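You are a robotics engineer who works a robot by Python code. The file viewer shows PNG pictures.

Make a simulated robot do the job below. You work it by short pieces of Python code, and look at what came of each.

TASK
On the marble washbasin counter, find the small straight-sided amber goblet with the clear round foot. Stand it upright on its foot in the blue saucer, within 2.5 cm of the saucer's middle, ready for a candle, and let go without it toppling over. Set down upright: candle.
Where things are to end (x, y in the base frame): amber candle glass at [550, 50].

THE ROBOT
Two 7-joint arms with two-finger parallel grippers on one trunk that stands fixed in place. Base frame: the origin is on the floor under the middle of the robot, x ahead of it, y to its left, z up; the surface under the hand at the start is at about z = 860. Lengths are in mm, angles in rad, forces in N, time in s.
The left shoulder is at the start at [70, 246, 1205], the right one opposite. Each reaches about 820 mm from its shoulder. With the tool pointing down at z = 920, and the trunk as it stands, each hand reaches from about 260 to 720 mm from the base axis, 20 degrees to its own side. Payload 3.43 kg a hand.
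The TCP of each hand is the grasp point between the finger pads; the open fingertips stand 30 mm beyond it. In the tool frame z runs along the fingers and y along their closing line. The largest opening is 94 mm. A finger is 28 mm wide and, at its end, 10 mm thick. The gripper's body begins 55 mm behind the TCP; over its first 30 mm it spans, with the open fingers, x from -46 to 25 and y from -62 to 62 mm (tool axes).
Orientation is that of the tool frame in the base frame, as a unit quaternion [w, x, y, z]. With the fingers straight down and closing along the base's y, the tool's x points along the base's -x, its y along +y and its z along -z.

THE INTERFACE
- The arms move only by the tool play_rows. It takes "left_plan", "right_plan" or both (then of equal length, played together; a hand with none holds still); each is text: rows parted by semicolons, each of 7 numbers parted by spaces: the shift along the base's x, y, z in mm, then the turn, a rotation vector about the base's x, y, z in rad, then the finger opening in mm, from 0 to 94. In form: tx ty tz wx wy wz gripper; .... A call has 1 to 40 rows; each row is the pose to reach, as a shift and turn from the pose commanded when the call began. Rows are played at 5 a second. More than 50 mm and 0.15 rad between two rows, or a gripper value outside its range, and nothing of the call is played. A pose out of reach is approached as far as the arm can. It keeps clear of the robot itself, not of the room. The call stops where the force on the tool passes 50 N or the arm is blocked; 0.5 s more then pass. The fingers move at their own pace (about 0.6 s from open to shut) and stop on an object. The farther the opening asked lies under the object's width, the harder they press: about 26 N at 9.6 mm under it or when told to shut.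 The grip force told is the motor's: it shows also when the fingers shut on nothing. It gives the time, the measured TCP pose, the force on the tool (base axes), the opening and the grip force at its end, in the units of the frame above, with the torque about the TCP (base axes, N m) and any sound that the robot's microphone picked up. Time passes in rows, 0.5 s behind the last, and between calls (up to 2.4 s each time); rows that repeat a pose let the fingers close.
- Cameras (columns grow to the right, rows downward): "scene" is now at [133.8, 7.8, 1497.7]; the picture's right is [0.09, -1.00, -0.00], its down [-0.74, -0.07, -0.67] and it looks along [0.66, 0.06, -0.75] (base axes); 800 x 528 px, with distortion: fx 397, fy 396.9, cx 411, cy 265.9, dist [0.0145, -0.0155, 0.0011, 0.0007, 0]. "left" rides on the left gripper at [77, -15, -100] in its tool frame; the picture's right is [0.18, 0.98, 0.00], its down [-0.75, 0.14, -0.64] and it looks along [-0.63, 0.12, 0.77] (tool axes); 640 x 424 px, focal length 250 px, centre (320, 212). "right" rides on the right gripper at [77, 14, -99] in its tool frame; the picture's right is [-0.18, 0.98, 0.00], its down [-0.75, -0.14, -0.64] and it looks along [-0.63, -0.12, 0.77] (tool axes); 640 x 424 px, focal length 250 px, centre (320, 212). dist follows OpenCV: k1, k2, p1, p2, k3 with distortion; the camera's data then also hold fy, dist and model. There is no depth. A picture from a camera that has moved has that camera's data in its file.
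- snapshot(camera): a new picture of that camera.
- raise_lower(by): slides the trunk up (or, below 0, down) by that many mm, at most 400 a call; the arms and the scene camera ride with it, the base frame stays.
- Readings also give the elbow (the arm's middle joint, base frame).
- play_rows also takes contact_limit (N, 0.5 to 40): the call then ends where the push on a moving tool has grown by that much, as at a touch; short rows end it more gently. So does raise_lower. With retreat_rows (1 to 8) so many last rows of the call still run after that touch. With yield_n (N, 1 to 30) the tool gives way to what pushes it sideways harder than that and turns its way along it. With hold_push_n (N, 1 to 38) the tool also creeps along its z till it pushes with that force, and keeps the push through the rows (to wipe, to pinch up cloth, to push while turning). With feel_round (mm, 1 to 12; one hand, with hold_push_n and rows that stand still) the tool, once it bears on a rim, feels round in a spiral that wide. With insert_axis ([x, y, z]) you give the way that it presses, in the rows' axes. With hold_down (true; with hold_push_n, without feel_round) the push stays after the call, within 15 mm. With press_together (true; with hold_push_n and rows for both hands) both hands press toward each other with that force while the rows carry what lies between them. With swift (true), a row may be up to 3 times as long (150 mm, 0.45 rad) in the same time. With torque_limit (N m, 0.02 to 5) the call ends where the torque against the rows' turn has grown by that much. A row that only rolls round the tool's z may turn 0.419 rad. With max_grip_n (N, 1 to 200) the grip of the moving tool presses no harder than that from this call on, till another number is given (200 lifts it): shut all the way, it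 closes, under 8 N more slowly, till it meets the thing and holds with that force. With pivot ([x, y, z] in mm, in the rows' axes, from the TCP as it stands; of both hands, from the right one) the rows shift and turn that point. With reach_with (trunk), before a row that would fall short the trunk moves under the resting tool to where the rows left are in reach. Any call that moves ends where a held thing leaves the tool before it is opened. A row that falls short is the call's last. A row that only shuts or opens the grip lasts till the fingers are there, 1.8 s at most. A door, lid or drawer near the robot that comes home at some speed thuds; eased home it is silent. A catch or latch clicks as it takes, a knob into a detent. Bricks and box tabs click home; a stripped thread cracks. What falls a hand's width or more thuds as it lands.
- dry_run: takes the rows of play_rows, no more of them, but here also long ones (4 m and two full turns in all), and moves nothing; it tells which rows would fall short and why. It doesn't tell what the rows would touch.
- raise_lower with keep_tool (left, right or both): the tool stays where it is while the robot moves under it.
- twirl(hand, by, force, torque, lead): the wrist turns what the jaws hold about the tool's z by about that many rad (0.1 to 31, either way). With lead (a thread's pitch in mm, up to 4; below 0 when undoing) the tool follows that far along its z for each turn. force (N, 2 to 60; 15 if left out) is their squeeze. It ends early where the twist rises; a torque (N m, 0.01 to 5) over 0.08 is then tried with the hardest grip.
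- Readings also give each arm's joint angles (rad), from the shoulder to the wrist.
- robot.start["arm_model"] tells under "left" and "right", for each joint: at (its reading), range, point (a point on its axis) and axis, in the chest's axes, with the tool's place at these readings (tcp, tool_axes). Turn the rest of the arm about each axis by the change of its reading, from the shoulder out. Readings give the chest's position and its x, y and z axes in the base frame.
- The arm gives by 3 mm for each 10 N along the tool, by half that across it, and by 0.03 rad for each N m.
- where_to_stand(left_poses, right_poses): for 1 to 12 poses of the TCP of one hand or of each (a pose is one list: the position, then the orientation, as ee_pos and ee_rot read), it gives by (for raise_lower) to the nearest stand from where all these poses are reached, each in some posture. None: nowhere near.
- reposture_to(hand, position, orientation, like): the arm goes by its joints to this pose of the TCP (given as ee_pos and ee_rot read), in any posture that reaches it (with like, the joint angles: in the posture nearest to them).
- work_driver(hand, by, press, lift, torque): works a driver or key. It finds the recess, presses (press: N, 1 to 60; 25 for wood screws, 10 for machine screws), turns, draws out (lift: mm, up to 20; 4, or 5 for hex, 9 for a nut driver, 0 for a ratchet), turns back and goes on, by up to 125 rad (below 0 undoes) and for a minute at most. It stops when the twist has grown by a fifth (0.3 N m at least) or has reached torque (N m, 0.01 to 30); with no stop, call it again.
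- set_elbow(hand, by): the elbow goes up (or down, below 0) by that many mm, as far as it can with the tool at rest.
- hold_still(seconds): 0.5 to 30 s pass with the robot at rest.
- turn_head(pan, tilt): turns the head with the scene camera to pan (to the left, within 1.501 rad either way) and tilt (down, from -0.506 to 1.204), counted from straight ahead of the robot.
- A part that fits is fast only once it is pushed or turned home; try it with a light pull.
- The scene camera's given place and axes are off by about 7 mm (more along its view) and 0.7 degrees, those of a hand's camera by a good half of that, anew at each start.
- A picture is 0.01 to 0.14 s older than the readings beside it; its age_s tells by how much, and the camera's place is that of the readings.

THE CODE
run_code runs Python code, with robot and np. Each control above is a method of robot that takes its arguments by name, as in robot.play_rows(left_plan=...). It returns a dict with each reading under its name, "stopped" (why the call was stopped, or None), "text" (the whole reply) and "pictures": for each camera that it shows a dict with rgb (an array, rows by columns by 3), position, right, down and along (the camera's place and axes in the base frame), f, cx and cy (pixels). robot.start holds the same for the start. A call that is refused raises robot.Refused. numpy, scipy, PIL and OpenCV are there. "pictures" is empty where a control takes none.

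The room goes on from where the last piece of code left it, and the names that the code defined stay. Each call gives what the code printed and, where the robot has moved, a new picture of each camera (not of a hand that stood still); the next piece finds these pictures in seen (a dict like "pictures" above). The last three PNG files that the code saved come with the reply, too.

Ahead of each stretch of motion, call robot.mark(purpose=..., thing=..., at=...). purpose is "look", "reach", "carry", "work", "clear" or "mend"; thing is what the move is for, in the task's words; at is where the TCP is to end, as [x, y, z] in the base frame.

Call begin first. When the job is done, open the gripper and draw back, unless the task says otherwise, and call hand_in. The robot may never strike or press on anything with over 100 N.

Request:
begin()

```text
The code runs in /workdir/runs/start0.
time_s: 0.0
left_ee_pos: [504.3, 148.4, 1321.4]
left_ee_rot: [0.001, 0.001, 1.0, 0.0]
left_force: [-0.4, -0.6, 0.0]
left_moment: [0.0, 0.03, 0.02]
left_grip_width: 94.0
left_finger_force: 0.2
left_joint angles: [2.731, 0.225, 0.618, 1.258, 0.262, -2.023, 1.162]
left_elbow: [206.5, 294.9, 1456.2]
right_ee_pos: [477.5, -342.4, 1373.1]
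right_ee_rot: [0.0, 0.001, 1.0, 0.0]
right_force: [-0.7, 1.0, -0.3]
right_moment: [0.01, 0.01, -0.02]
right_grip_width: 93.8
right_finger_force: 0.1
right_joint angles: [2.691, 0.71, 0.878, 1.19, 1.133, 2.658, 2.365]
right_elbow: [189.7, -416.3, 1406.5]
trunk travel left (down, up): [-785.0, 55.0]
chest position: [0.7, 1.2, 1204.3]
chest axes: [[1.0, -0.0004, -0.0001], [0.0004, 1.0, 0.0001], [0.0001, -0.0001, 1.0]]
head pan, tilt: [0.094, 0.843]
at 0 s; pictures: scene, right, left
```

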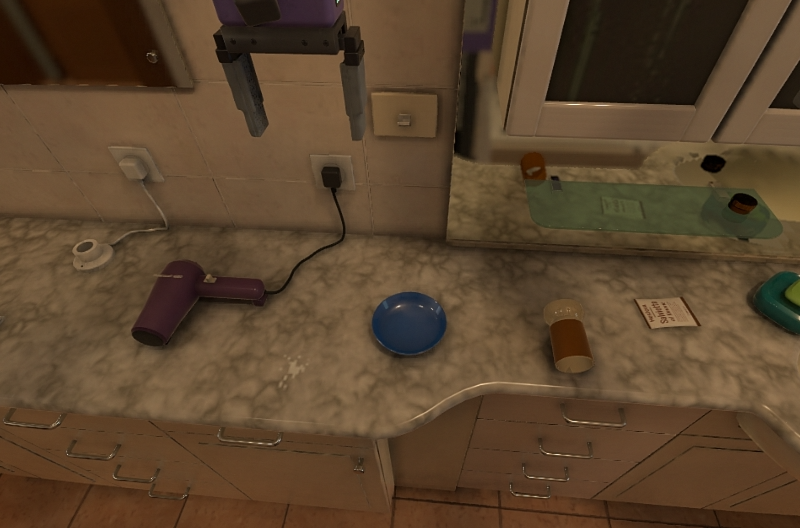

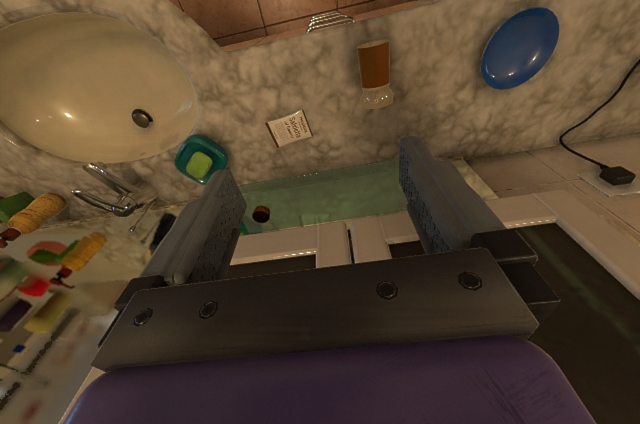

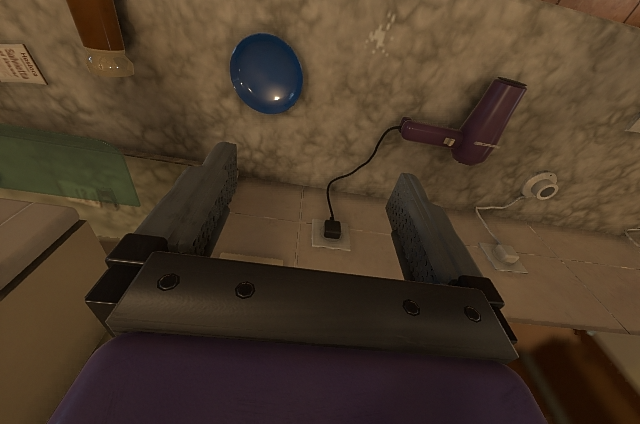

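```python
from PIL import Image
import cv2
S=robot.start
print(S.keys())
for k,p in S['pictures'].items():
    print(k,{a:(b if a!='rgb' else b.shape) for a,b in p.items()})
print(S['arm_model'])
def crop(p,box,sc,name):
    im=Image.fromarray(p['rgb']).crop(box)
    im=im.resize((im.width*sc,im.height*sc),Image.BICUBIC)
    a=np.asarray(im).astype(float); a=(np.clip(a/ max(1,np.percentile(a,99.7)),0,1)**0.8*255).astype(np.uint8)
    Image.fromarray(a).save(name)
P=S['pictures']
crop(P['scene'],(520,280,620,390),8,'a.png')
crop(P['right'],(330,20,420,120),8,'b.png')
crop(P['left'],(50,0,160,100),8,'c.png')
```

```text
dict_keys(['stopped', 'text', 'time_s', 'left_ee_pos', 'left_ee_rot', 'left_force', 'left_moment', 'left_grip_width', 'left_finger_force', 'left_joint angles', 'left_elbow', 'right_ee_pos', 'right_ee_rot', 'right_force', 'right_moment', 'right_grip_width', 'right_finger_force', 'right_joint angles', 'right_elbow', 'trunk travel left (down, up)', 'chest position', 'chest axes', 'head pan, tilt', 'pictures', 'arm_model'])
scene {'position': array([ 133.8,    7.8, 1497.7]), 'right': array([ 9.430e-02, -9.955e-01, -1.000e-04]), 'down': array([-0.7431, -0.0704, -0.6654]), 'along': array([ 0.6625,  0.0628, -0.7465]), 'f': 397.0, 'cx': 411.0, 'cy': 265.9, 'fy': 396.9, 'dist': array([ 0.0145, -0.0155,  0.0011,  0.0007,  0.    ]), 'model': 'radial', 'age_s': 0.053, 'rgb': (528, 800, 3)}
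right {'position': array([ 401. , -325.9, 1472.5]), 'right': array([0.1851, 0.9827, 0.0026]), 'down': array([ 0.7517, -0.1433,  0.6438]), 'along': array([ 0.6331, -0.1173, -0.7651]), 'f': 249.7, 'cx': 320.0, 'cy': 212.0, 'age_s': 0.046, 'rgb': (424, 640, 3)}
left {'position': array([ 426. ,  133.2, 1420.5]), 'right': array([-1.816e-01,  9.834e-01,  1.000e-04]), 'down': array([0.7537, 0.1392, 0.6424]), 'along': array([ 0.6318,  0.1167, -0.7664]), 'f': 249.7, 'cx': 320.0, 'cy': 212.0, 'age_s': 0.037, 'rgb': (424, 640, 3)}
{'left': {'at': [2.73127, 0.22532, 0.61785, 1.25803, 0.2625, -2.02284, 1.16256], 'range': [[-1.15192, 2.96706], [-0.40143, 2.56563], [-2.56563, 2.56563], [0.03491, 2.51327], [-2.86234, 2.86234], [-2.86234, 2.86234], [-3.00197, 3.00197]], 'point': [[69.8, 177.2, 0.1], [69.8, 246.4, 0.1], [103.6, 265.8, 77.7], [206.1, 294.4, 252.7], [303.9, 255.7, 288.3], [504.1, 149.1, 306.2], [504.2, 149.1, 251.2]], 'axis': [[0.0, -1.0, 0.0001], [-0.917, 0.0, 0.3988], [-0.3887, -0.2236, -0.8938], [0.4585, 0.7945, -0.3981], [-0.88, 0.4684, -0.0787], [-0.7958, -0.3433, 0.4989], [-0.0016, 0.0001, 1.0]], 'slides': [False, False, False, False, False, False, False], 'tcp': [504.4, 149.1, 116.2], 'tool_axes': [[-1.0, 0.0005, -0.0016], [0.0005, 1.0, -0.0001], [0.0016, -0.0001, -1.0]]}, 'right': {'at': [2.69112, 0.70983, 0.87808, 1.19014, 1.13342, 2.65883, 2.3644], 'range': [[-1.15192, 2.96706], [-0.40143, 2.56563], [-2.56563, 2.56563], [0.03491, 2.51327], [-2.86234, 2.86234], [-2.86234, 2.86234], [-3.00197, 3.00197]], 'point': [[69.8, -177.0, 0.1], [69.8, -246.2, 0.1], [98.5, -302.8, 59.4], [189.0, -417.5, 203.0], [281.3, -409.8, 264.3], [476.6, -341.6, 358.6], [476.7, -341.6, 303.6]], 'axis': [[0.0, -1.0, 0.0001], [0.9003, 0.0, -0.4352], [0.3301, -0.6516, 0.6829], [-0.5117, 0.4844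, 0.7096], [0.8591, 0.2998, 0.4148], [0.6081, 0.617, -0.4996], [0.001, 0.0, -1.0]], 'slides': [False, False, False, False, False, False, False], 'tcp': [476.8, -341.6, 168.6], 'tool_axes': [[-1.0, 0.0005, -0.001], [0.0005, 1.0, 0.0], [0.001, 0.0, -1.0]]}}
at 0 s; pictures: a.png, b.png, c.png
```

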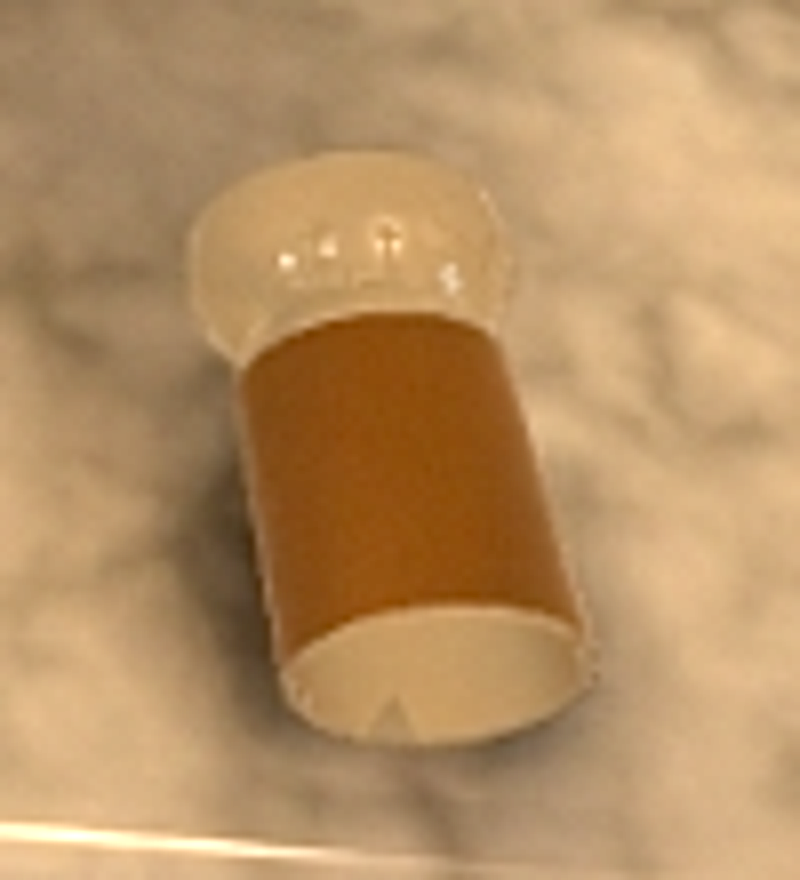

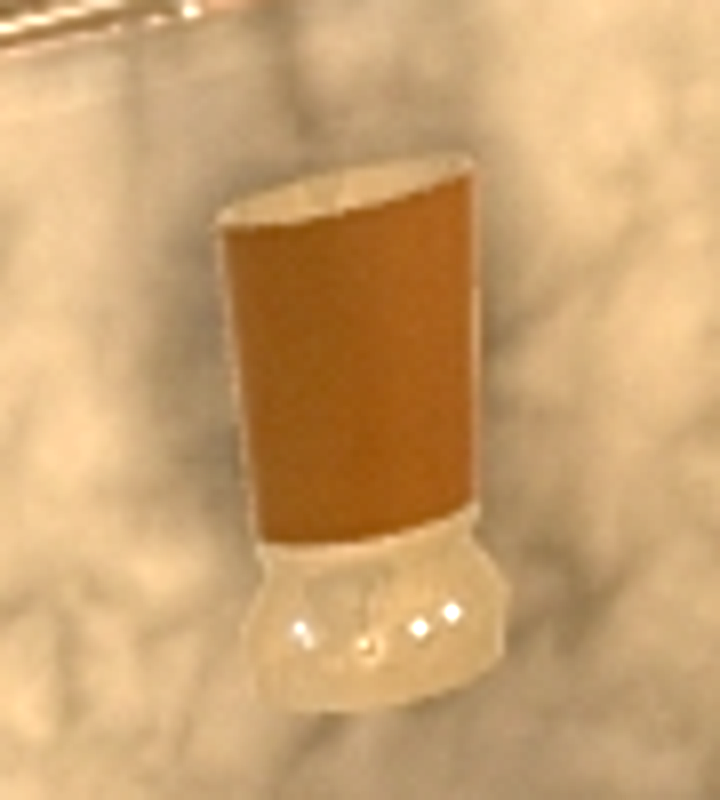

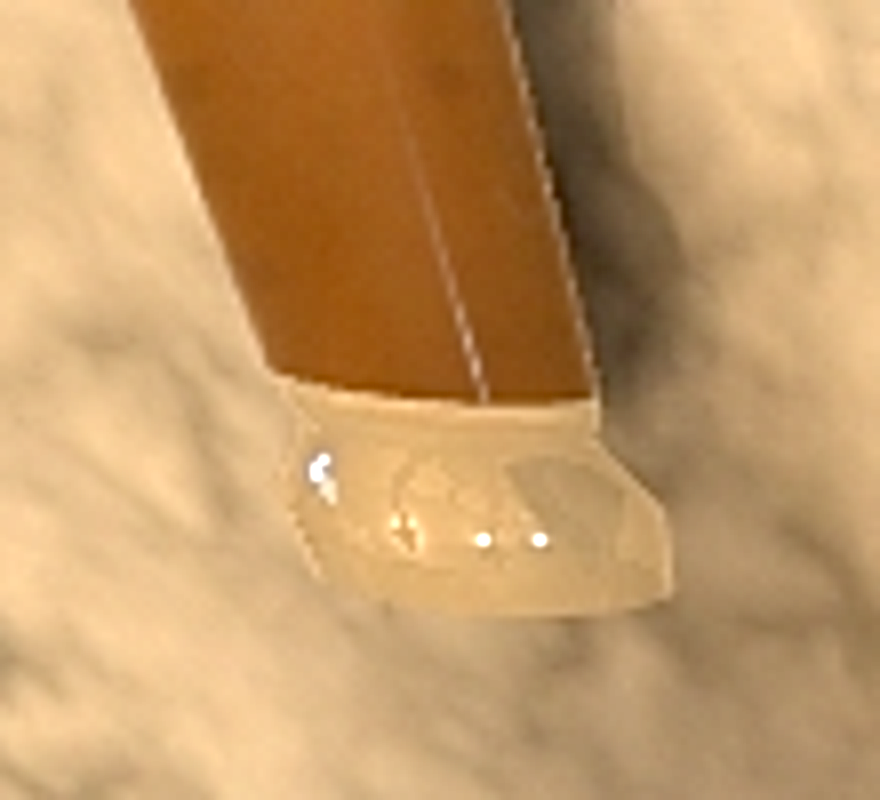

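```python
from scipy.spatial.transform import Rotation as R
from scipy.optimize import least_squares
np.set_printoptions(precision=3,suppress=True)
def ray(p,u,v):
    K=np.array([[p['f'],0,p['cx']],[0,p.get('fy',p['f']),p['cy']],[0,0,1]])
    d=p.get('dist',np.zeros(5))
    x,y=cv2.undistortPoints(np.array([[[u,v]]],float),K,np.array(d,float))[0,0]
    r=x*p['right']+y*p['down']+p['along']
    return r/np.linalg.norm(r)
def proj(p,X):
    X=np.atleast_2d(X)-p['position']
    c=np.stack([X@p['right'],X@p['down'],X@p['along']],1)
    K=np.array([[p['f'],0,p['cx']],[0,p.get('fy',p['f']),p['cy']],[0,0,1]])
    return cv2.projectPoints(c,np.zeros(3),np.zeros(3),K,np.array(p.get('dist',np.zeros(5)),float))[0][:,0]
def onz(p,u,v,z):
    r=ray(p,u,v); return p['position']+r*(z-p['position'][2])/r[2]
def tri(obs):
    A=np.zeros((3,3));b=np.zeros(3)
    for p,u,v in obs:
        r=ray(p,u,v);M=np.eye(3)-np.outer(r,r);A+=M;b+=M@p['position']
    X=np.linalg.solve(A,b)
    return X,[np.round(proj(p,X)[0]-[u,v],1) for p,u,v in obs]
s,r_,l_=P['scene'],P['right'],P['left']
print('mouth',tri([(s,520+437/8,280+675/8),(r_,330+346/8,20+190/8)]))
print('amber bottom',tri([(s,520+370/8,280+365/8),(r_,330+368/8,20+525/8),(l_,50+433/8,378/8)]))
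print('foot',tri([(s,520+348/8,280+245/8),(r_,330+378/8,20+665/8),(l_,50+495/8,580/8)]))
print('saucer',tri([(s,409,323),(r_,520,48),(l_,266,73)]))
print('card corner',tri([(s,635,299),(r_,312,136),(l_,47,84)]))
print('plug',tri([(s,331,177),(r_,618,176),(l_,332,229)]))
print('jar',tri([(s,743,200),(r_,261,213)]))
for uv in [(372,323),(447,323),(409,292),(409,355)]: print(onz(s,*uv,880))
for uv in [(390,432),(490,385),(570,388),(740,405),(450,246),(700,258),(300,232)]: print('edge',uv,onz(s,*uv,860))
crop(s,(350,270,470,380),8,'a.png')
crop(s,(430,0,800,300),3,'b.png')
crop(l_,(210,20,320,130),8,'c.png')
```

```text
mouth (array([ 481.044, -234.575,  888.472]), [array([-0.5, -0.6]), array([-0.4, -0.5])])
amber bottom (array([ 556.055, -232.868,  891.784]), [array([ 0. , -0.6]), array([-0.3, -0.8]), array([0.4, 0.4])])
foot (array([ 593.76 , -233.1  ,  890.093]), [array([-0.7, -2.1]), array([-1. , -0.3]), array([ 0.4, -1.5])])
saucer (array([543.435,  51.168, 882.882]), [array([-0.4, -2. ]), array([-1.4, -0. ]), array([ 0.5, -1.5])])
card corner (array([ 653.693, -392.403,  860.701]), [array([ 0.5, -0. ]), array([ 0.1, -0.3]), array([0.5, 0.5])])
plug (array([ 786.665,  230.013, 1026.252]), [array([ 0.6, -4.1]), array([-2.2, -1. ]), array([ 1.7, -2.2])])
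jar (array([ 725.731, -513.793, 1059.049]), [array([1.7, 1.7]), array([1.3, 1.2])])
[534.596 118.144 880.   ]
[547.674 -19.701 880.   ]
[613.09   57.192 880.   ]
[475.484  43.705 880.   ]
edge (390, 432) [350.254  61.397 860.   ]
edge (490, 385) [443.276 -97.248 860.   ]
edge (570, 388) [ 450.95  -230.922  860.   ]
edge (740, 405) [ 447.621 -502.698  860.   ]
edge (450, 246) [767.812 -20.311 860.   ]
edge (700, 258) [ 782.784 -563.757  860.   ]
edge (300, 232) [780.784 328.739 860.   ]
at 0 s; pictures: a.png, b.png, c.png
```

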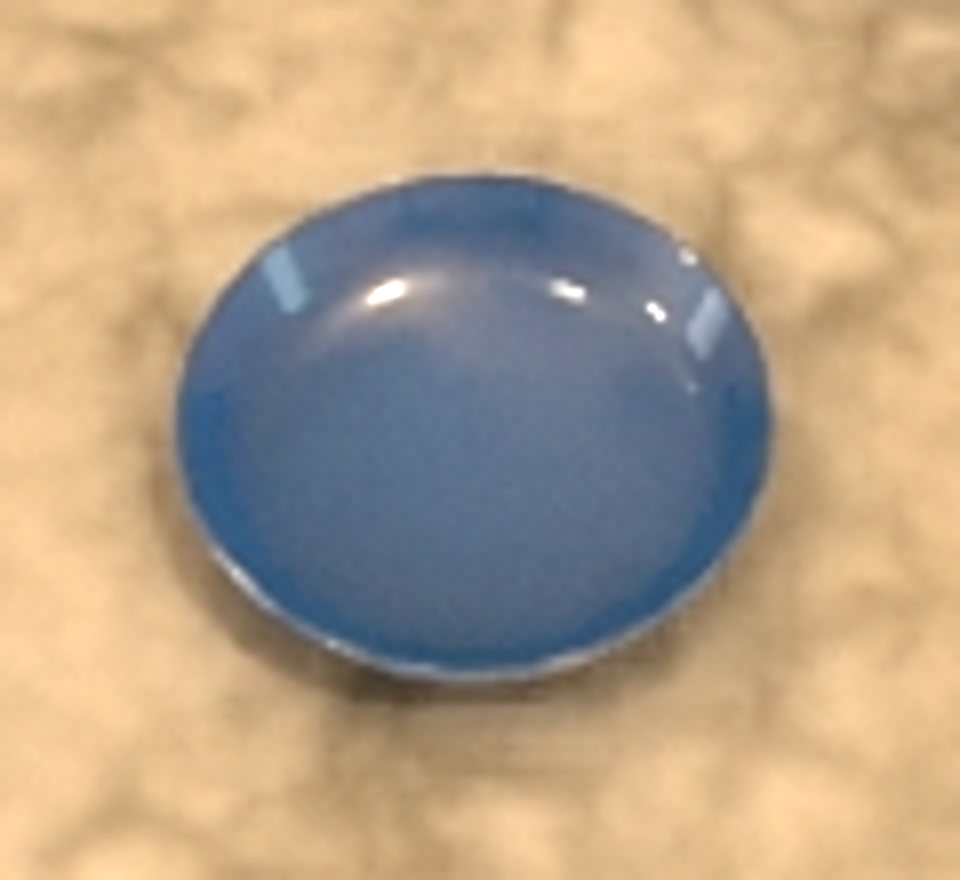

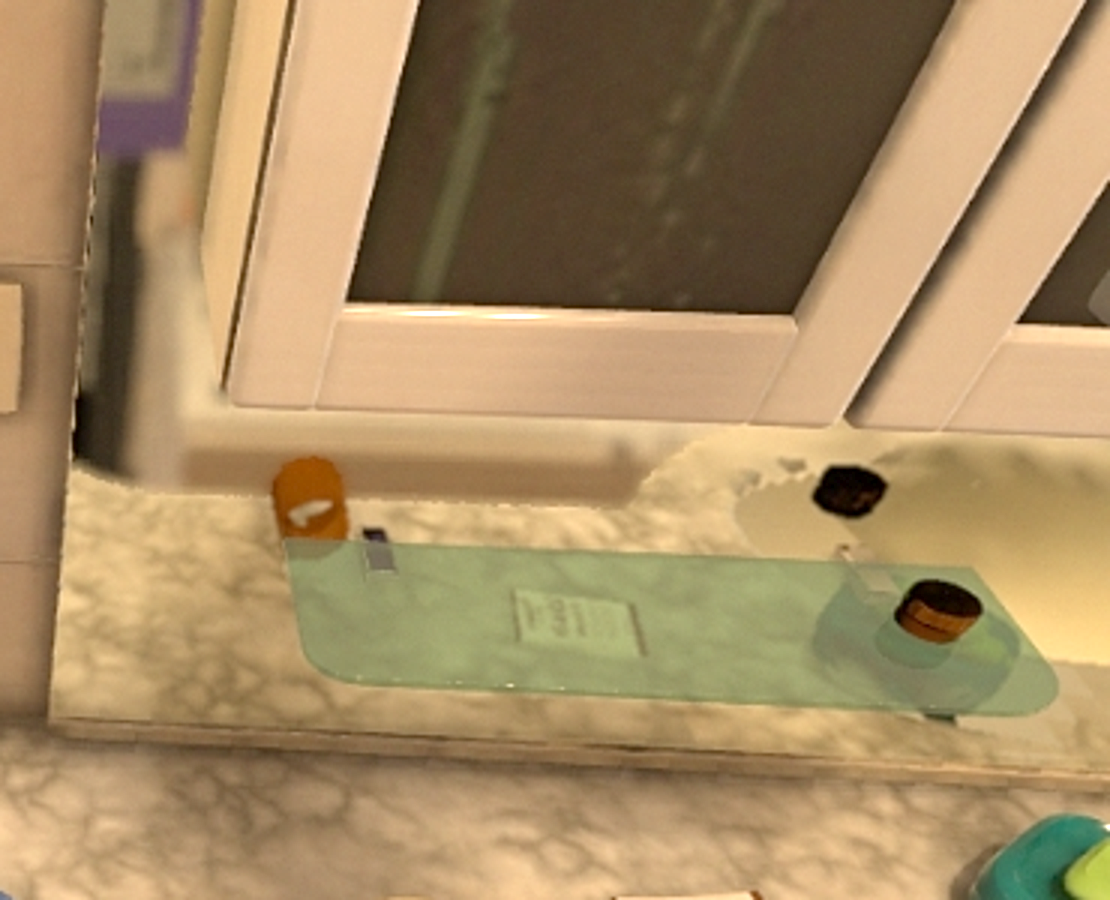

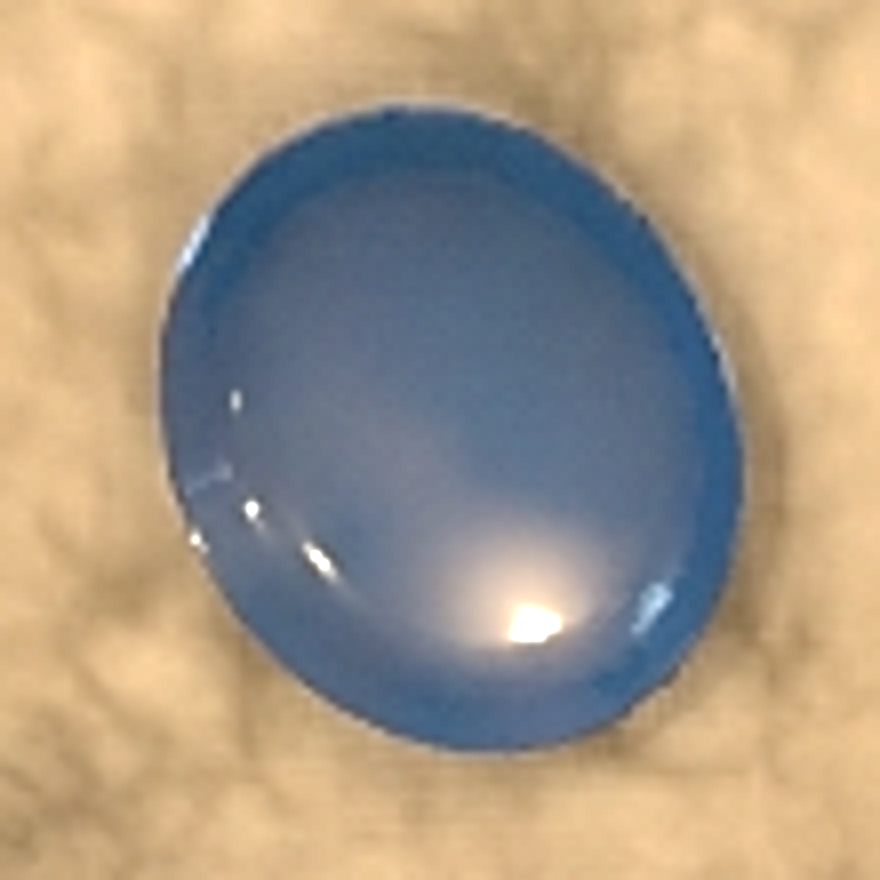

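```python
print('cab corner',tri([(s,507,135),(l_,78,212)]))
print('cab gap',tri([(s,711,141),(r_,349,221)]))
print('shelf corner',tri([(s,533,224),(l_,122,152)]))
# goblet widths
def width(p,a,b,C):
    out=[]
    for uv in (a,b):
        r=ray(p,*uv); n=np.cross(r,[1,0,0]); n/=np.linalg.norm(n); out.append((p['position']-C)@n)
    return out,abs(out[0]-out[1])
C=np.array([520,-233.5,890])
print(width(s,(520+278/8,280+685/8),(520+594/8,280+660/8),C))
print(width(s,(520+236/8,280+380/8),(520+503/8,280+345/8),C))
print(width(s,(520+187/8,280+265/8),(520+513/8,280+240/8),C))
print(width(r_,(330+215/8,20+220/8),(330+479/8,20+165/8),C))
print(width(r_,(330+254/8,20+545/8),(330+480/8,20+505/8),C))
print(width(r_,(330+247/8,20+650/8),(330+510/8,20+600/8),C))
AM=S['arm_model']; chest=np.array(S['chest position'])
def fk(h,q,ch=None):
    m=AM[h]; ch=chest if ch is None else ch
    Rm=np.eye(3); t=np.zeros(3); pts=[]
    for i in range(7):
        a=np.array(m['axis'][i]);a=a/np.linalg.norm(a); p=np.array(m['point'][i])
        pts.append(Rm@p+t+ch)
        Ri=R.from_rotvec(a*(q[i]-m['at'][i])).as_matrix()
        t=t+Rm@(p-Ri@p); Rm=Rm@Ri
    return Rm@np.array(m['tcp'])+t+ch, Rm@np.array(m['tool_axes']).T, np.array(pts)
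print(fk('right',AM['right']['at']))
print(fk('right',np.zeros(7)))
print(fk('left',np.zeros(7)))
```

```text
cab corner (array([ 627.316,  -75.541, 1223.295]), [array([ 1.9, -3.6]), array([ 4.2, -3.9])])
cab gap (array([ 626.424, -329.346, 1225.38 ]), [array([-0.5, -1. ]), array([-0.7, -0.8])])
shelf corner (array([ 676.231, -159.812, 1026.382]), [array([ 1.8, -2.1]), array([ 2.4, -1.8])])
([np.float64(-30.572789494272783), np.float64(31.30946073789179)], np.float64(61.88225023216457))
([np.float64(-29.002151413359453), np.float64(27.93567455773597)], np.float64(56.93782597109542))
([np.float64(-35.68215877994597), np.float64(34.97823418826287)], np.float64(70.66039296820884))
([np.float64(32.34176965117762), np.float64(-30.565709120799553)], np.float64(62.907478771977175))
([np.float64(28.771165496896995), np.float64(-30.2377102148351)], np.float64(59.008875711732095))
([np.float64(32.81464406357627), np.float64(-37.84640139740825)], np.float64(70.66104546098452))
(array([ 477.5, -340.4, 1372.9]), array([[-1.   ,  0.001,  0.001],
       [ 0.001,  1.   ,  0.   ],
       [-0.001,  0.   , -1.   ]]), array([[  70.5, -175.8, 1204.4],
       [  70.5, -245. , 1204.4],
       [  99.2, -301.6, 1263.7],
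       [ 189.7, -416.3, 1407.3],
       [ 282. , -408.6, 1468.6],
       [ 477.3, -340.4, 1562.9],
       [ 477.4, -340.4, 1507.9]]))
(array([  70.434, -245.16 ,  390.495]), array([[-1., -0.,  0.],
       [-0.,  1., -0.],
       [-0., -0., -1.]]), array([[  70.5  , -175.8  , 1204.4  ],
       [  70.497, -245.   , 1204.413],
       [  70.483, -245.012, 1117.558],
       [  40.771, -245.008,  914.865],
       [  70.468, -245.025,  807.84 ],
       [  70.477, -245.086,  580.495],
       [  70.452, -245.13 ,  525.495]]))
(array([ 70.555, 247.504, 390.384]), array([[-1., -0.,  0.],
       [-0.,  1., -0.],
       [-0., -0., -1.]]), array([[  70.5  ,  178.4  , 1204.4  ],
       [  70.503,  247.6  , 1204.387],
       [  70.464,  247.582, 1117.55 ],
       [  40.821,  247.627,  914.892],
       [  70.535,  247.541,  807.901],
       [  70.529,  247.508,  580.384],
       [  70.541,  247.512,  525.384]]))
at 0 s; pictures: none, as the robot has not moved
```

```python
def Rq(q): return R.from_quat([q[1],q[2],q[3],q[0]])
def qR(r): x,y,z,w=r.as_quat(); return [w,x,y,z]
Rdown=R.from_matrix(np.diag([-1,1,-1.]))
p0=np.array(S['right_ee_pos']);R0=Rq(S['right_ee_rot'])
def rows(poses,pb,Rb):
    return '; '.join(' '.join('%.4f'%v for v in list(p-pb)+list((r*Rb.inv()).as_rotvec())+[g]) for p,r,g in poses)
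def slerp(a,b,t): return R.from_rotvec((b*a.inv()).as_rotvec()*t)*a
for al in (30,40):
  for psi in (45,70,90):
    Rg=R.from_euler('y',-al,degrees=True)*Rdown
    Rf=R.from_euler('z',psi-180,degrees=True)*R.from_euler('y',92,degrees=True)*Rg
    pg=np.array([517,-234,900.]); pre=pg-110*Rg.apply([0,0,1]); pf=np.array([550,50,947.])
    poses=[(p0+(pre-p0)*t,slerp(R0,Rg,t),94) for t in np.linspace(0,1,7)[1:]]+[(pg,Rg,94),(pg+[0,0,60],Rg,94)]
    a=pg+[0,0,60];b=pf+[0,0,60]
    poses+=[(a+(b-a)*t,slerp(Rg,Rf,t),94) for t in np.linspace(0,1,11)[1:]]+[(pf,Rf,94),(pf-120*Rf.apply([0,0,1]),Rf,94)]
    d=robot.dry_run(right_plan=rows(poses,p0,R0))
    print(al,psi,d['text'])
print(d.keys())
```

```text
30 45 right hand would fall short: row 4, 5, 6, 7, 8, 9, 10, 11, 12, 13, 14, 15, 16, 17, 18, 19, 20 (row 4: joint 3, 7 at its end (1 is at the shoulder); short by 12.0 mm and 0.017 rad; another posture of the arm reaches the last pose; with reach_with the robot looks for a place from which the rows are in reach)
30 70 right hand would fall short: row 4, 5, 6, 7, 8, 9, 10, 11, 12, 13, 14, 15, 16, 17, 18, 19, 20 (row 4: joint 3, 7 at its end (1 is at the shoulder); short by 12.0 mm and 0.017 rad; another posture of the arm reaches the last pose; with reach_with the robot looks for a place from which the rows are in reach)
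30 90 right hand would fall short: row 4, 5, 6, 7, 8, 9, 10, 11, 12, 13, 14, 15, 16, 17, 18, 19, 20 (row 4: joint 3, 7 at its end (1 is at the shoulder); short by 12.0 mm and 0.017 rad; another posture of the arm reaches the last pose; with reach_with the robot looks for a place from which the rows are in reach)
40 45 right hand would fall short: row 4, 5, 6, 7, 8, 9, 10, 11, 12, 13, 14, 15, 16, 17, 18, 19, 20 (row 4: joint 3, 7 at its end (1 is at the shoulder); short by 53.0 mm and 0.087 rad; another posture of the arm reaches the last pose; with reach_with the robot looks for a place from which the rows are in reach)
40 70 right hand would fall short: row 4, 5, 6, 7, 8, 9, 10, 11, 12, 13, 14, 15, 16, 17, 18, 19, 20 (row 4: joint 3, 7 at its end (1 is at the shoulder); short by 53.0 mm and 0.087 rad; another posture of the arm reaches the last pose; with reach_with the robot looks for a place from which the rows are in reach)
40 90 right hand would fall short: row 4, 5, 6, 7, 8, 9, 10, 11, 12, 13, 14, 15, 16, 17, 18, 19, 20 (row 4: joint 3, 7 at its end (1 is at the shoulder); short by 53.0 mm and 0.087 rad; another posture of the arm reaches the last pose; with reach_with the robot looks for a place from which the rows are in reach)
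dict_keys(['stopped', 'text', 'right hand would fall short', 'pictures'])
at 0 s; pictures: scene
```

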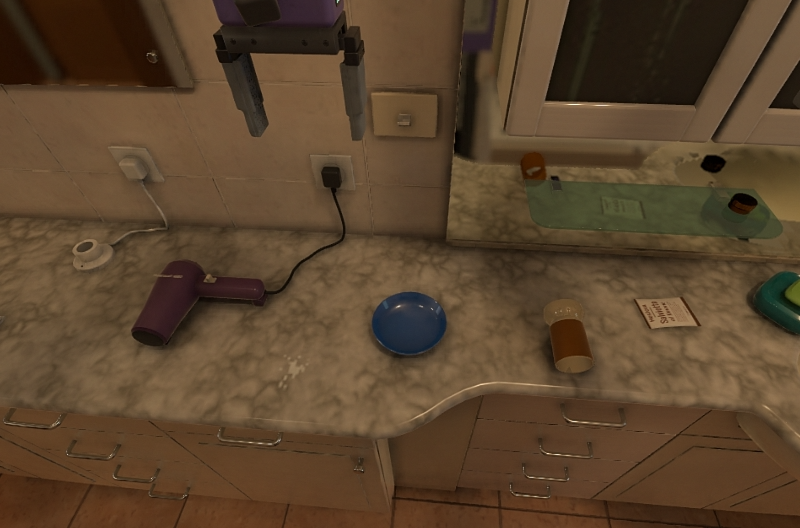

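```python
def rodr(a,t):
    K=np.array([[0,-a[2],a[1]],[a[2],0,-a[0]],[-a[1],a[0],0]]); return np.eye(3)+np.sin(t)*K+(1-np.cos(t))*K@K
MM={h:dict(ax=[np.array(a)/np.linalg.norm(a) for a in AM[h]['axis']],pt=np.array(AM[h]['point']),at=np.array(AM[h]['at']),rg=np.array(AM[h]['range']),tcp=np.array(AM[h]['tcp']),T=np.array(AM[h]['tool_axes']).T) for h in AM}
def fkJ(h,q,dz=0):
    m=MM[h];Rm=np.eye(3);t=chest+[0,0,dz];pts=[];ax=[]
    for i in range(7):
        p=m['pt'][i];pts.append(Rm@p+t);ax.append(Rm@m['ax'][i])
        Ri=rodr(m['ax'][i],q[i]-m['at'][i]);t=t+Rm@(p-Ri@p);Rm=Rm@Ri
    X=Rm@m['tcp']+t;pts=np.array(pts);ax=np.array(ax)
    J=np.vstack([np.cross(ax,X-pts).T/300,ax.T])
    return X,Rm@m['T'],pts,J
def ik(h,p,r,q,it=40,center=0.0,dz=0):
    q=np.array(q,float);rg=MM[h]['rg'];Rt=r.as_matrix()
    for k in range(it):
        X,Rm,pts,J=fkJ(h,q,dz)
        e=np.r_[(p-X)/300,R.from_matrix(Rt@Rm.T).as_rotvec()]
        if np.linalg.norm(e)<1e-4 and (k>3 or center==0): break
        Jp=J.T@np.linalg.inv(J@J.T+1e-3*np.eye(6))
        dq=Jp@e
        if center and k<3:
            u=(q-rg.mean(1))/(rg[:,1]-rg[:,0])*2
            n=np.linalg.svd(J)[2][-1]
            dq+=-center*n*(n@(u**5))
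        dq*=min(1,0.5/np.abs(dq).max())
        q=np.clip(q+dq,rg[:,0],rg[:,1])
    return q,np.linalg.norm(e),pts
def margin(h,q): rg=MM[h]['rg']; return np.minimum(q-rg[:,0],rg[:,1]-q).min()
rng=np.random.default_rng(0)
def sols(h,p,r,n=60):
    out=[];rg=MM[h]['rg']
    for i in range(n):
        q,e,pts=ik(h,p,r,rng.uniform(rg[:,0],rg[:,1]),60)
        if e<1e-3 and all(np.abs(q-o[0]).max()>0.35 for o in out): out.append((q,pts[3]))
    return sorted(out,key=lambda o:(o[0][5]>0,o[0][2]))
al=35
for roll in (0,180):
    Rg=R.from_euler('y',-al,degrees=True)*Rdown*R.from_euler('z',roll,degrees=True)
    print('roll',roll,'grasp')
    for q,e in sols('right',pg,Rg): print(q,e.round())
    for psi in (30,80):
        Rf=R.from_euler('z',psi-180,degrees=True)*R.from_euler('y',92,degrees=True)*Rg
        print(' place',psi)
        for q,e in sols('right',pf,Rf): print('   ',q,e.round())
```

```text
roll 0 grasp
[-1.116  2.311 -2.566  2.08  -2.212 -0.882  1.938] [ 268. -448. 1273.]
[ 2.281 -0.366 -0.139  2.081  2.862 -0.519 -2.284] [ 296. -145. 1359.]
[ 2.244  0.414  0.237  2.081 -2.437 -0.599  2.405] [ 298. -355. 1349.]
[ 1.79   0.996  0.862  2.081 -2.171 -1.03   1.779] [ 247. -476. 1224.]
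[ 1.156  1.115  1.57   2.081 -2.16  -1.249  1.572] [ 211. -492. 1142.]
[ 0.573  1.018  2.219  2.08  -2.188 -1.429  1.398] [ 179. -479. 1069.]
[-1.122  2.305 -2.558  2.08   0.466  0.887 -1.676] [ 267. -449. 1272.]
[ 2.275 -0.401 -0.157  2.08  -0.583  0.535  0.655] [ 294. -136. 1356.]
[ 2.242  0.42   0.241  2.08   0.402  0.602 -1.054] [ 298. -357. 1348.]
[ 1.866  0.956  0.773  2.08   0.435  0.99  -1.851] [ 253. -470. 1238.]
[ 1.352  1.106  1.355  2.08   0.329  1.192 -2.171] [ 221. -491. 1164.]
[ 0.8    1.083  1.963  2.08   0.207  1.352 -2.43 ] [ 193. -488. 1101.]
[ 0.286  0.831  2.566  2.08  -0.02   1.565 -2.822] [ 153. -448. 1013.]
 place 30
    [ 0.997  0.458  1.726  1.817 -2.613 -1.112 -1.777] [ 302. -347. 1060.]
    [ 2.259 -0.401  0.378  1.817 -0.108  0.717  2.857] [ 291. -122. 1350.]
    [1.746 0.283 0.947 1.817 0.052 0.906 1.629] [ 354. -303. 1237.]
    [ 1.206  0.467  1.51   1.817 -0.027  1.064  0.976] [ 324. -349. 1106.]
    [ 0.739  0.387  1.995  1.816 -0.146  1.164  0.488] [ 267. -329. 1007.]
    [ 0.344  0.101  2.413  1.816 -0.295  1.22  -0.021] [ 189. -255.  939.]
 place 80
    [ 2.101 -0.401  0.014  1.506  2.06  -1.136  1.018] [ 315. -131. 1314.]
    [ 1.945  0.142  0.548  1.505  1.174 -0.559  0.983] [ 349. -271. 1286.]
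    [ 1.691  0.405  0.961  1.505  0.078 -0.371  1.647] [ 346. -337. 1221.]
    [ 1.535  0.482  1.18   1.505 -0.462 -0.419  2.064] [ 339. -355. 1184.]
    [ 1.083  0.518  1.782  1.506 -1.162 -0.759  2.564] [ 308. -363. 1085.]
    [ 0.79   0.402  2.187  1.506 -1.394 -1.057  2.67 ] [ 279. -336. 1022.]
    [ 2.102 -0.401  0.015  1.506 -1.699  1.136 -2.742] [ 315. -131. 1314.]
    [ 1.782  0.336  0.824  1.506 -2.862  0.391 -1.98 ] [ 349. -320. 1244.]
    [ 1.552  0.476  1.156  1.506  2.521  0.41  -1.323] [ 340. -353. 1187.]
    [ 1.34   0.528  1.442  1.506  1.998  0.547 -1.052] [ 328. -365. 1140.]
    [ 0.554  0.165  2.566  1.505  0.759  1.396 -1.238] [ 243. -277.  972.]
roll 180 grasp
[ 2.275 -0.401 -0.158  2.081  2.831 -0.535  0.928] [ 294. -136. 1356.]
[ 2.298  0.053  0.057  2.081 -2.862 -0.46  -0.08 ] [ 306. -259. 1375.]
[ 1.785  0.998  0.868  2.081 -2.171 -1.033 -1.365] [ 247. -476. 1223.]
[ 0.285  0.83   2.566  2.081 -2.239 -1.565 -1.899] [ 153. -448. 1013.]
[-1.116  2.311 -2.566  2.08   0.466  0.882  1.474] [ 268. -448. 1273.]
[ 2.275 -0.401 -0.157  2.081 -0.582  0.535 -2.487] [ 294. -136. 1356.]
[ 2.298 -0.203 -0.06   2.08  -0.331  0.467 -2.869] [ 302. -188. 1371.]
[2.297 0.069 0.064 2.08  0.067 0.463 2.793] [ 306. -263. 1374.]
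[1.992 0.864 0.619 2.08  0.46  0.909 1.427] [ 264. -454. 1265.]
[1.579 1.068 1.103 2.08  0.374 1.118 1.088] [ 233. -486. 1192.]
[1.15  1.116 1.576 2.08  0.288 1.251 0.878] [ 211. -492. 1142.]
[0.447 0.957 2.366 2.08  0.08  1.481 0.485] [ 169. -470. 1048.]
 place 30
    [ 2.193 -0.26   0.458  1.817 -2.812 -0.735  3.002] [ 311. -158. 1344.]
    [ 1.435  0.429  1.272  1.817 -2.589 -1.005  1.76 ] [ 342. -340. 1159.]
    [ 0.85   0.427  1.879  1.817 -2.632 -1.143  1.231] [ 283. -339. 1030.]
    [ 0.269  0.01   2.494  1.817 -2.798 -1.223  0.533] [ 170. -230.  931.]
    [ 2.259 -0.401  0.378  1.817 -0.108  0.717 -0.284] [ 291. -122. 1350.]
    [ 2.019  0.019  0.654  1.817  0.032  0.8   -1.001] [ 342. -232. 1309.]
    [ 1.826  0.222  0.862  1.816  0.055  0.877 -1.383] [ 353. -287. 1258.]
    [ 1.066  0.466  1.655  1.816 -0.058  1.097 -2.31 ] [ 310. -349. 1075.]
    [ 0.572  0.299  2.17   1.816 -0.201  1.193 -2.849] [ 238. -307.  975.]
 place 80
    [ 1.705  0.396  0.941  1.505  0.136 -0.371 -1.538] [ 347. -334. 1224.]
    [ 1.345  0.527  1.436  1.506 -0.857 -0.544 -0.779] [ 328. -365. 1141.]
    [ 1.075  0.517  1.793  1.506 -1.169 -0.766 -0.573] [ 308. -363. 1084.]
    [ 0.554  0.165  2.566  1.506 -1.588 -1.396 -0.443] [ 243. -277.  972.]
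    [ 2.068 -0.15   0.246  1.506 -1.879  0.871  0.466] [ 335. -194. 1315.]
    [ 1.885  0.228  0.657  1.506 -2.456  0.475  0.848] [ 350. -293. 1271.]
    [1.649 0.43  1.021 1.506 2.862 0.375 1.585] [ 345. -343. 1210.]
    [1.09  0.52  1.773 1.506 1.596 0.753 2.17 ] [ 309. -363. 1087.]
    [0.754 0.378 2.239 1.505 1.126 1.1   2.083] [ 274. -330. 1015.]
    [0.554 0.165 2.566 1.505 0.759 1.396 1.903] [ 243. -277.  972.]
at 0 s; pictures: none, as the robot has not moved
```

```python
def sim(h,poses,q,p,r,center=0.05,verbose=True):
    out=[]
    for pp,rr,g in poses:
        n=int(max(1,np.ceil(np.linalg.norm(pp-p)/25),np.ceil((rr*r.inv()).magnitude()/0.08)))
        for t in np.linspace(0,1,n+1)[1:]:
            q,e,pts=ik(h,p+(pp-p)*t,slerp(r,rr,t),q,15,center)
        p,r=pp,rr; out.append((q,e,pts))
        if verbose: print(pp.round(),q.round(2),'err %.3f'%e,'elb',pts[3].round(),'wr',pts[5].round())
    return out
def seq(p0,al,roll,psi,yaw=None):
    Ra=lambda t:R.from_euler('y',-al*t,degrees=True)*Rdown*R.from_euler('z',roll*t,degrees=True)
    Rg=Ra(1)
    yaw=psi-180 if yaw is None else yaw
    Rf=R.from_euler('z',yaw,degrees=True)*R.from_euler('y',92,degrees=True)*Rg
    pre=pg-110*Rg.apply([0,0,1])
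    poses=[(p0+(pre-p0)*t,Ra(t),94) for t in np.linspace(0,1,11)[1:]]+[(pg,Rg,94),(pg+[0,0,60],Rg,94)]
    a=pg+[0,0,60];b=pf+[0,0,60]
    poses+=[(a+(b-a)*t,slerp(Rg,Rf,t),94) for t in np.linspace(0,1,11)[1:]]+[(pf,Rf,94),(pf-120*Rf.apply([0,0,1]),Rf,94)]
    return poses
for al in (35,45):
  for psi in (20,45,70,90):
    poses=seq(p0,al,-180,psi)
    print('R',al,psi,robot.dry_run(right_plan=rows(poses,p0,R0))['text'])
pl=np.array(S['left_ee_pos']);Rl=Rq(S['left_ee_rot'])
for al in (35,45):
    poses=seq(pl,al,0,-80,100)
    print('L',al,robot.dry_run(left_plan=rows(poses,pl,Rl))['text'])
o=sim('right',seq(p0,45,-180,50),AM['right']['at'],p0,R0)
```

```text
R 35 20 right hand would fall short: row 10, 11, 12, 13, 23 (row 10: joint 3, 7 at its end (1 is at the shoulder); short by 21.0 mm and 3.089 rad; another posture of the arm reaches the last pose; with reach_with the robot looks for a place from which the rows are in reach)
R 35 45 right hand would fall short: row 10, 11, 12, 13 (row 10: joint 3, 7 at its end (1 is at the shoulder); short by 21.0 mm and 3.089 rad; another posture of the arm reaches the last pose; with reach_with the robot looks for a place from which the rows are in reach)
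R 35 70 right hand would fall short: row 10, 11, 12, 13 (row 10: joint 3, 7 at its end (1 is at the shoulder); short by 21.0 mm and 3.089 rad; another posture of the arm reaches the last pose; with reach_with the robot looks for a place from which the rows are in reach)
R 35 90 right hand would fall short: row 10, 11, 12, 13 (row 10: joint 3, 7 at its end (1 is at the shoulder); short by 21.0 mm and 3.089 rad; another posture of the arm reaches the last pose; with reach_with the robot looks for a place from which the rows are in reach)
R 45 20 right hand would fall short: row 10, 11, 12, 13 (row 10: joint 3, 7 at its end (1 is at the shoulder); short by 22.0 mm and 3.159 rad; another posture of the arm reaches the last pose; with reach_with the robot looks for a place from which the rows are in reach)
R 45 45 right hand would fall short: row 10, 11, 12, 13 (row 10: joint 3, 7 at its end (1 is at the shoulder); short by 22.0 mm and 3.159 rad; another posture of the arm reaches the last pose; with reach_with the robot looks for a place from which the rows are in reach)
R 45 70 right hand would fall short: row 10, 11, 12, 13 (row 10: joint 3, 7 at its end (1 is at the shoulder); short by 22.0 mm and 3.159 rad; another posture of the arm reaches the last pose; with reach_with the robot looks for a place from which the rows are in reach)
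R 45 90 right hand would fall short: row 10, 11, 12, 13 (row 10: joint 3, 7 at its end (1 is at the shoulder); short by 22.0 mm and 3.159 rad; another posture of the arm reaches the last pose; with reach_with the robot looks for a place from which the rows are in reach)
L 35 left hand would fall short: row 10, 11, 12, 13 (row 10: joint 2 at its end (1 is at the shoulder); short by 5.0 mm and 0.0 rad; another posture of the arm reaches the last pose; with reach_with the robot looks for a place from which the rows are in reach)
L 45 left hand would fall short: row 10, 11, 12 (row 10: joint 2 at its end (1 is at the shoulder); short by 9.0 mm and 0.017 rad; another posture of the arm reaches the last pose; with reach_with the robot looks for a place from which the rows are in reach)
[ 474. -332. 1334.] [2.65 0.88 1.   1.44 1.19 2.44 2.36] err 0.000 elb [ 181. -451. 1377.] wr [ 459. -332. 1523.]
[ 470. -321. 1294.] [2.58 1.01 1.09 1.65 1.19 2.28 2.27] err 0.000 elb [ 175. -476. 1347.] wr [ 440. -321. 1482.]
[ 466. -310. 1255.] [2.51 1.12 1.16 1.84 1.17 2.13 2.14] err 0.000 elb [ 169. -494. 1318.] wr [ 422. -310. 1439.]
[ 462. -299. 1215.] [2.42 1.22 1.2  2.   1.14 1.99 1.99] err 0.000 elb [ 161. -507. 1292.] wr [ 403. -299. 1396.]
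[ 458. -288. 1175.] [2.34 1.3  1.21 2.15 1.08 1.84 1.83] err 0.000 elb [ 153. -516. 1270.] wr [ 386. -288. 1351.]
[ 455. -277. 1136.] [2.26 1.36 1.19 2.28 0.98 1.7  1.66] err 0.000 elb [ 145. -522. 1252.] wr [ 368. -277. 1305.]
[ 451. -267. 1096.] [2.17 1.4  1.15 2.39 0.84 1.57 1.5 ] err 0.000 elb [ 139. -526. 1237.] wr [ 351. -267. 1258.]
[ 447. -256. 1057.] [2.08 1.42 1.07 2.47 0.64 1.45 1.36] err 0.000 elb [ 138. -527. 1226.] wr [ 335. -256. 1211.]
[ 443. -245. 1017.] [1.99 1.4  0.98 2.51 0.39 1.35 1.25] err 0.001 elb [ 145. -526. 1219.] wr [ 320. -245. 1162.]
[ 439. -234.  978.] [1.89 1.33 0.87 2.51 0.1  1.31 1.16] err 0.005 elb [ 163. -521. 1215.] wr [ 306. -235. 1112.]
[ 517. -234.  900.] [1.68 1.05 0.9  2.13 0.06 1.08 1.39] err 0.000 elb [ 237. -484. 1204.] wr [ 383. -234. 1034.]
[ 517. -234.  960.] [1.84 1.12 0.93 2.23 0.23 1.14 1.23] err 0.000 elb [ 218. -495. 1226.] wr [ 383. -234. 1094.]
[ 520. -206.  965.] [1.8  1.03 1.03 2.19 0.38 1.19 1.4 ] err 0.000 elb [ 240. -480. 1228.] wr [ 397. -208. 1109.]
[ 524. -177.  969.] [1.75 0.96 1.13 2.13 0.51 1.22 1.57] err 0.000 elb [ 258. -466. 1225.] wr [ 412. -186. 1123.]
[ 527. -149.  974.] [1.7  0.9  1.22 2.08 0.62 1.24 1.74] err 0.000 elb [ 273. -453. 1220.] wr [ 425. -167. 1134.]
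[ 530. -120.  979.] [1.63 0.84 1.32 2.02 0.71 1.24 1.92] err 0.000 elb [ 285. -441. 1211.] wr [ 438. -150. 1142.]
[534. -92. 984.] [1.57 0.79 1.41 1.97 0.78 1.22 2.11] err 0.000 elb [ 295. -430. 1199.] wr [ 448. -135. 1148.]
[537. -64. 988.] [1.49 0.74 1.51 1.92 0.81 1.2  2.31] err 0.000 elb [ 303. -419. 1184.] wr [ 456. -122. 1150.]
[540. -35. 993.] [1.4  0.69 1.6  1.88 0.81 1.18 2.52] err 0.000 elb [ 309. -406. 1165.] wr [ 461. -108. 1150.]
[543.  -7. 998.] [1.3  0.63 1.72 1.84 0.77 1.17 2.74] err 0.000 elb [ 313. -392. 1141.] wr [ 464.  -93. 1147.]
[ 547.   22. 1002.] [1.16 0.56 1.85 1.82 0.67 1.18 2.95] err 0.000 elb [ 313. -374. 1108.] wr [ 464.  -76. 1143.]
[ 550.   50. 1007.] [0.87 0.38 2.16 1.79 0.41 1.32 3.  ] err 0.002 elb [ 293. -330. 1037.] wr [ 461.  -56. 1137.]
[550.  50. 947.] [0.71 0.35 2.19 1.73 0.34 1.22 2.95] err 0.000 elb [ 267. -321. 1003.] wr [ 461.  -56. 1077.]
[ 494.  -17. 1029.] [0.67 0.57 2.36 2.12 0.38 1.49 2.92] err 0.000 elb [ 245. -383. 1017.] wr [ 404. -124. 1158.]
at 0 s; pictures: scene
```

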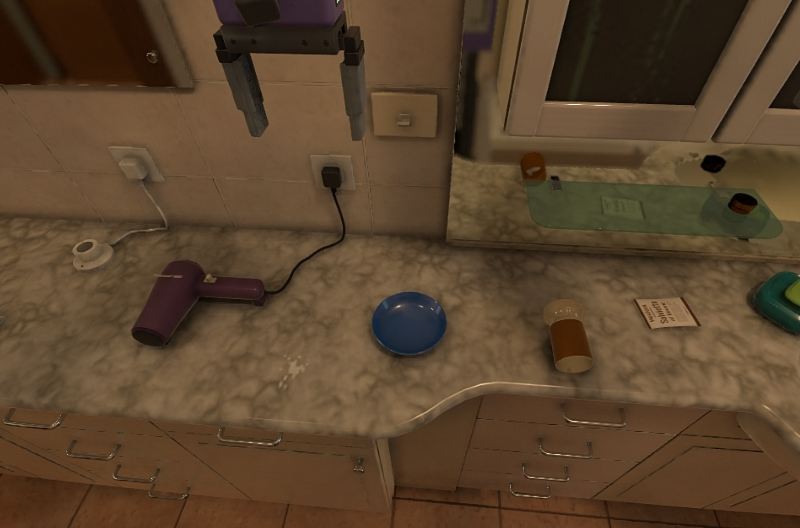

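```python
def rows(poses,pb,Rb):
    out=[];prev=np.zeros(3)
    for p,r,g in poses:
        v=(r*Rb.inv()).as_rotvec();n=np.linalg.norm(v)
        if n>1e-6:
            v=min([v,v*(n-2*np.pi)/n],key=lambda w:np.linalg.norm(w-prev))
        prev=v;out.append(' '.join('%.4f'%x for x in list(p-pb)+list(v)+[g]))
    return '; '.join(out)
def prof(n,a=0.25):
    t=(np.arange(n)+0.5)/n; v=np.minimum(1,np.minimum(t,1-t)/a); return np.cumsum(v)/v.sum()
def bez(pts,t):
    pts=[np.array(p,float) for p in pts]
    while len(pts)>1: pts=[a+(b-a)*t for a,b in zip(pts,pts[1:])]
    return pts[0]
def steps(poses,p,r):
    ps=[p]+[x[0] for x in poses];rs=[r]+[x[1] for x in poses]
    return max(np.linalg.norm(a-b) for a,b in zip(ps,ps[1:])),max((a*b.inv()).magnitude() for a,b in zip(rs,rs[1:]))
al=40
pg=np.array([521,-234,899.]);pre=pg+[-40,0,95];pf=np.array([548,50,945.])
Ra=lambda t:R.from_euler('y',-al*t,degrees=True)*Rdown*R.from_euler('z',-180*t,degrees=True)
Rg=Ra(1)
appr=lambda ts:[(bez([p0,pre+[-10,0,130],pre],t),Ra(t),94) for t in ts]
for psi in (55,65,75,85):
    Rf=R.from_euler('z',psi-180,degrees=True)*R.from_euler('y',92,degrees=True)*Rg
    poses=appr(np.linspace(0,1,11)[1:])+[(pg,Rg,94),(pg+[0,0,60],Rg,94)]
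    a=pg+[0,0,60];b=pf+[0,0,40]
    poses+=[(bez([a,a+[0,20,80],b+[0,-20,60],b],t),slerp(Rg,Rf,t),94) for t in np.linspace(0,1,11)[1:]]+[(pf,Rf,94),(pf-130*Rf.apply([0,0,1]),Rf,94)]
    print(psi,robot.dry_run(right_plan=rows(poses,p0,R0))['text'])
    if psi==75: sim('right',poses,AM['right']['at'],p0,R0)
A=appr(prof(28,0.2));print(steps(A,p0,R0),robot.dry_run(right_plan=rows(A,p0,R0))['text'])
```

```text
55 every row is in reach
65 every row is in reach
75 every row is in reach
[ 476. -322. 1324.] [2.62 0.88 1.03 1.46 1.2  2.42 2.4 ] err 0.000 elb [ 187. -451. 1374.] wr [ 463. -322. 1514.]
[ 476. -303. 1278.] [2.52 0.99 1.13 1.67 1.22 2.24 2.34] err 0.000 elb [ 186. -472. 1345.] wr [ 449. -303. 1466.]
[ 475. -287. 1234.] [2.43 1.08 1.19 1.84 1.21 2.07 2.23] err 0.000 elb [ 185. -487. 1320.] wr [ 436. -287. 1420.]
[ 475. -273. 1193.] [2.34 1.14 1.21 1.99 1.17 1.91 2.08] err 0.000 elb [ 183. -496. 1299.] wr [ 423. -273. 1376.]
[ 475. -261. 1154.] [2.26 1.18 1.21 2.1  1.11 1.77 1.92] err 0.000 elb [ 182. -502. 1283.] wr [ 410. -261. 1332.]
[ 476. -251. 1117.] [2.19 1.21 1.18 2.2  1.02 1.63 1.75] err 0.000 elb [ 181. -506. 1270.] wr [ 398. -251. 1291.]
[ 476. -244. 1083.] [2.13 1.23 1.13 2.27 0.9  1.51 1.57] err 0.000 elb [ 181. -509. 1259.] wr [ 387. -244. 1250.]
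[ 478. -238. 1051.] [2.08 1.23 1.07 2.32 0.76 1.41 1.4 ] err 0.000 elb [ 183. -510. 1251.] wr [ 377. -238. 1212.]
[ 479. -235. 1021.] [2.03 1.23 0.99 2.35 0.6  1.32 1.23] err 0.000 elb [ 186. -509. 1244.] wr [ 367. -235. 1175.]
[ 481. -234.  994.] [1.99 1.21 0.91 2.36 0.41 1.24 1.07] err 0.000 elb [ 191. -508. 1238.] wr [ 359. -234. 1140.]
[ 521. -234.  899.] [1.73 1.02 0.9  2.09 0.25 1.05 1.3 ] err 0.000 elb [ 243. -479. 1213.] wr [ 399. -234. 1045.]
[ 521. -234.  959.] [1.88 1.08 0.92 2.18 0.41 1.12 1.15] err 0.000 elb [ 225. -490. 1235.] wr [ 399. -234. 1105.]
[ 522. -222.  981.] [1.91 1.07 1.   2.15 0.65 1.16 1.17] err 0.000 elb [ 229. -486. 1242.] wr [ 416. -228. 1138.]
[ 524. -199.  998.] [1.9  1.01 1.09 2.09 0.86 1.19 1.24] err 0.000 elb [ 242. -476. 1248.] wr [ 434. -214. 1165.]
[ 527. -168. 1011.] [1.86 0.94 1.18 2.01 1.03 1.22 1.35] err 0.000 elb [ 259. -462. 1249.] wr [ 453. -196. 1184.]
[ 531. -131. 1020.] [1.81 0.86 1.27 1.93 1.16 1.22 1.48] err 0.000 elb [ 278. -445. 1246.] wr [ 471. -176. 1195.]
[ 534.  -92. 1024.] [1.75 0.77 1.34 1.84 1.27 1.2  1.64] err 0.000 elb [ 295. -427. 1238.] wr [ 486. -154. 1198.]
[ 538.  -53. 1025.] [1.68 0.7  1.41 1.77 1.35 1.15 1.8 ] err 0.000 elb [ 310. -409. 1225.] wr [ 499. -133. 1192.]
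[ 542.  -16. 1021.] [1.6  0.63 1.47 1.7  1.42 1.07 1.98] err 0.000 elb [ 321. -392. 1208.] wr [ 509. -115. 1180.]
[ 545.   15. 1013.] [1.51 0.58 1.52 1.65 1.46 0.97 2.17] err 0.000 elb [ 328. -380. 1188.] wr [ 514. -101. 1160.]
[ 547.   38. 1001.] [1.42 0.56 1.56 1.62 1.48 0.85 2.35] err 0.000 elb [ 329. -373. 1165.] wr [ 514.  -94. 1134.]
[548.  50. 985.] [1.32 0.55 1.6  1.62 1.5  0.71 2.53] err 0.000 elb [ 324. -372. 1140.] wr [ 509.  -95. 1102.]
[548.  50. 945.] [1.25 0.53 1.58 1.57 1.51 0.65 2.48] err 0.000 elb [ 321. -367. 1121.] wr [ 509.  -95. 1062.]
[ 521.  -49. 1025.] [1.36 0.9  1.64 1.87 1.63 0.8  2.38] err 0.000 elb [ 270. -453. 1164.] wr [ 483. -194. 1142.]
85 every row is in reach
(np.float64(22.181364948117746), 0.1434823562088413) every row is in reach
at 0 s; pictures: scene
```

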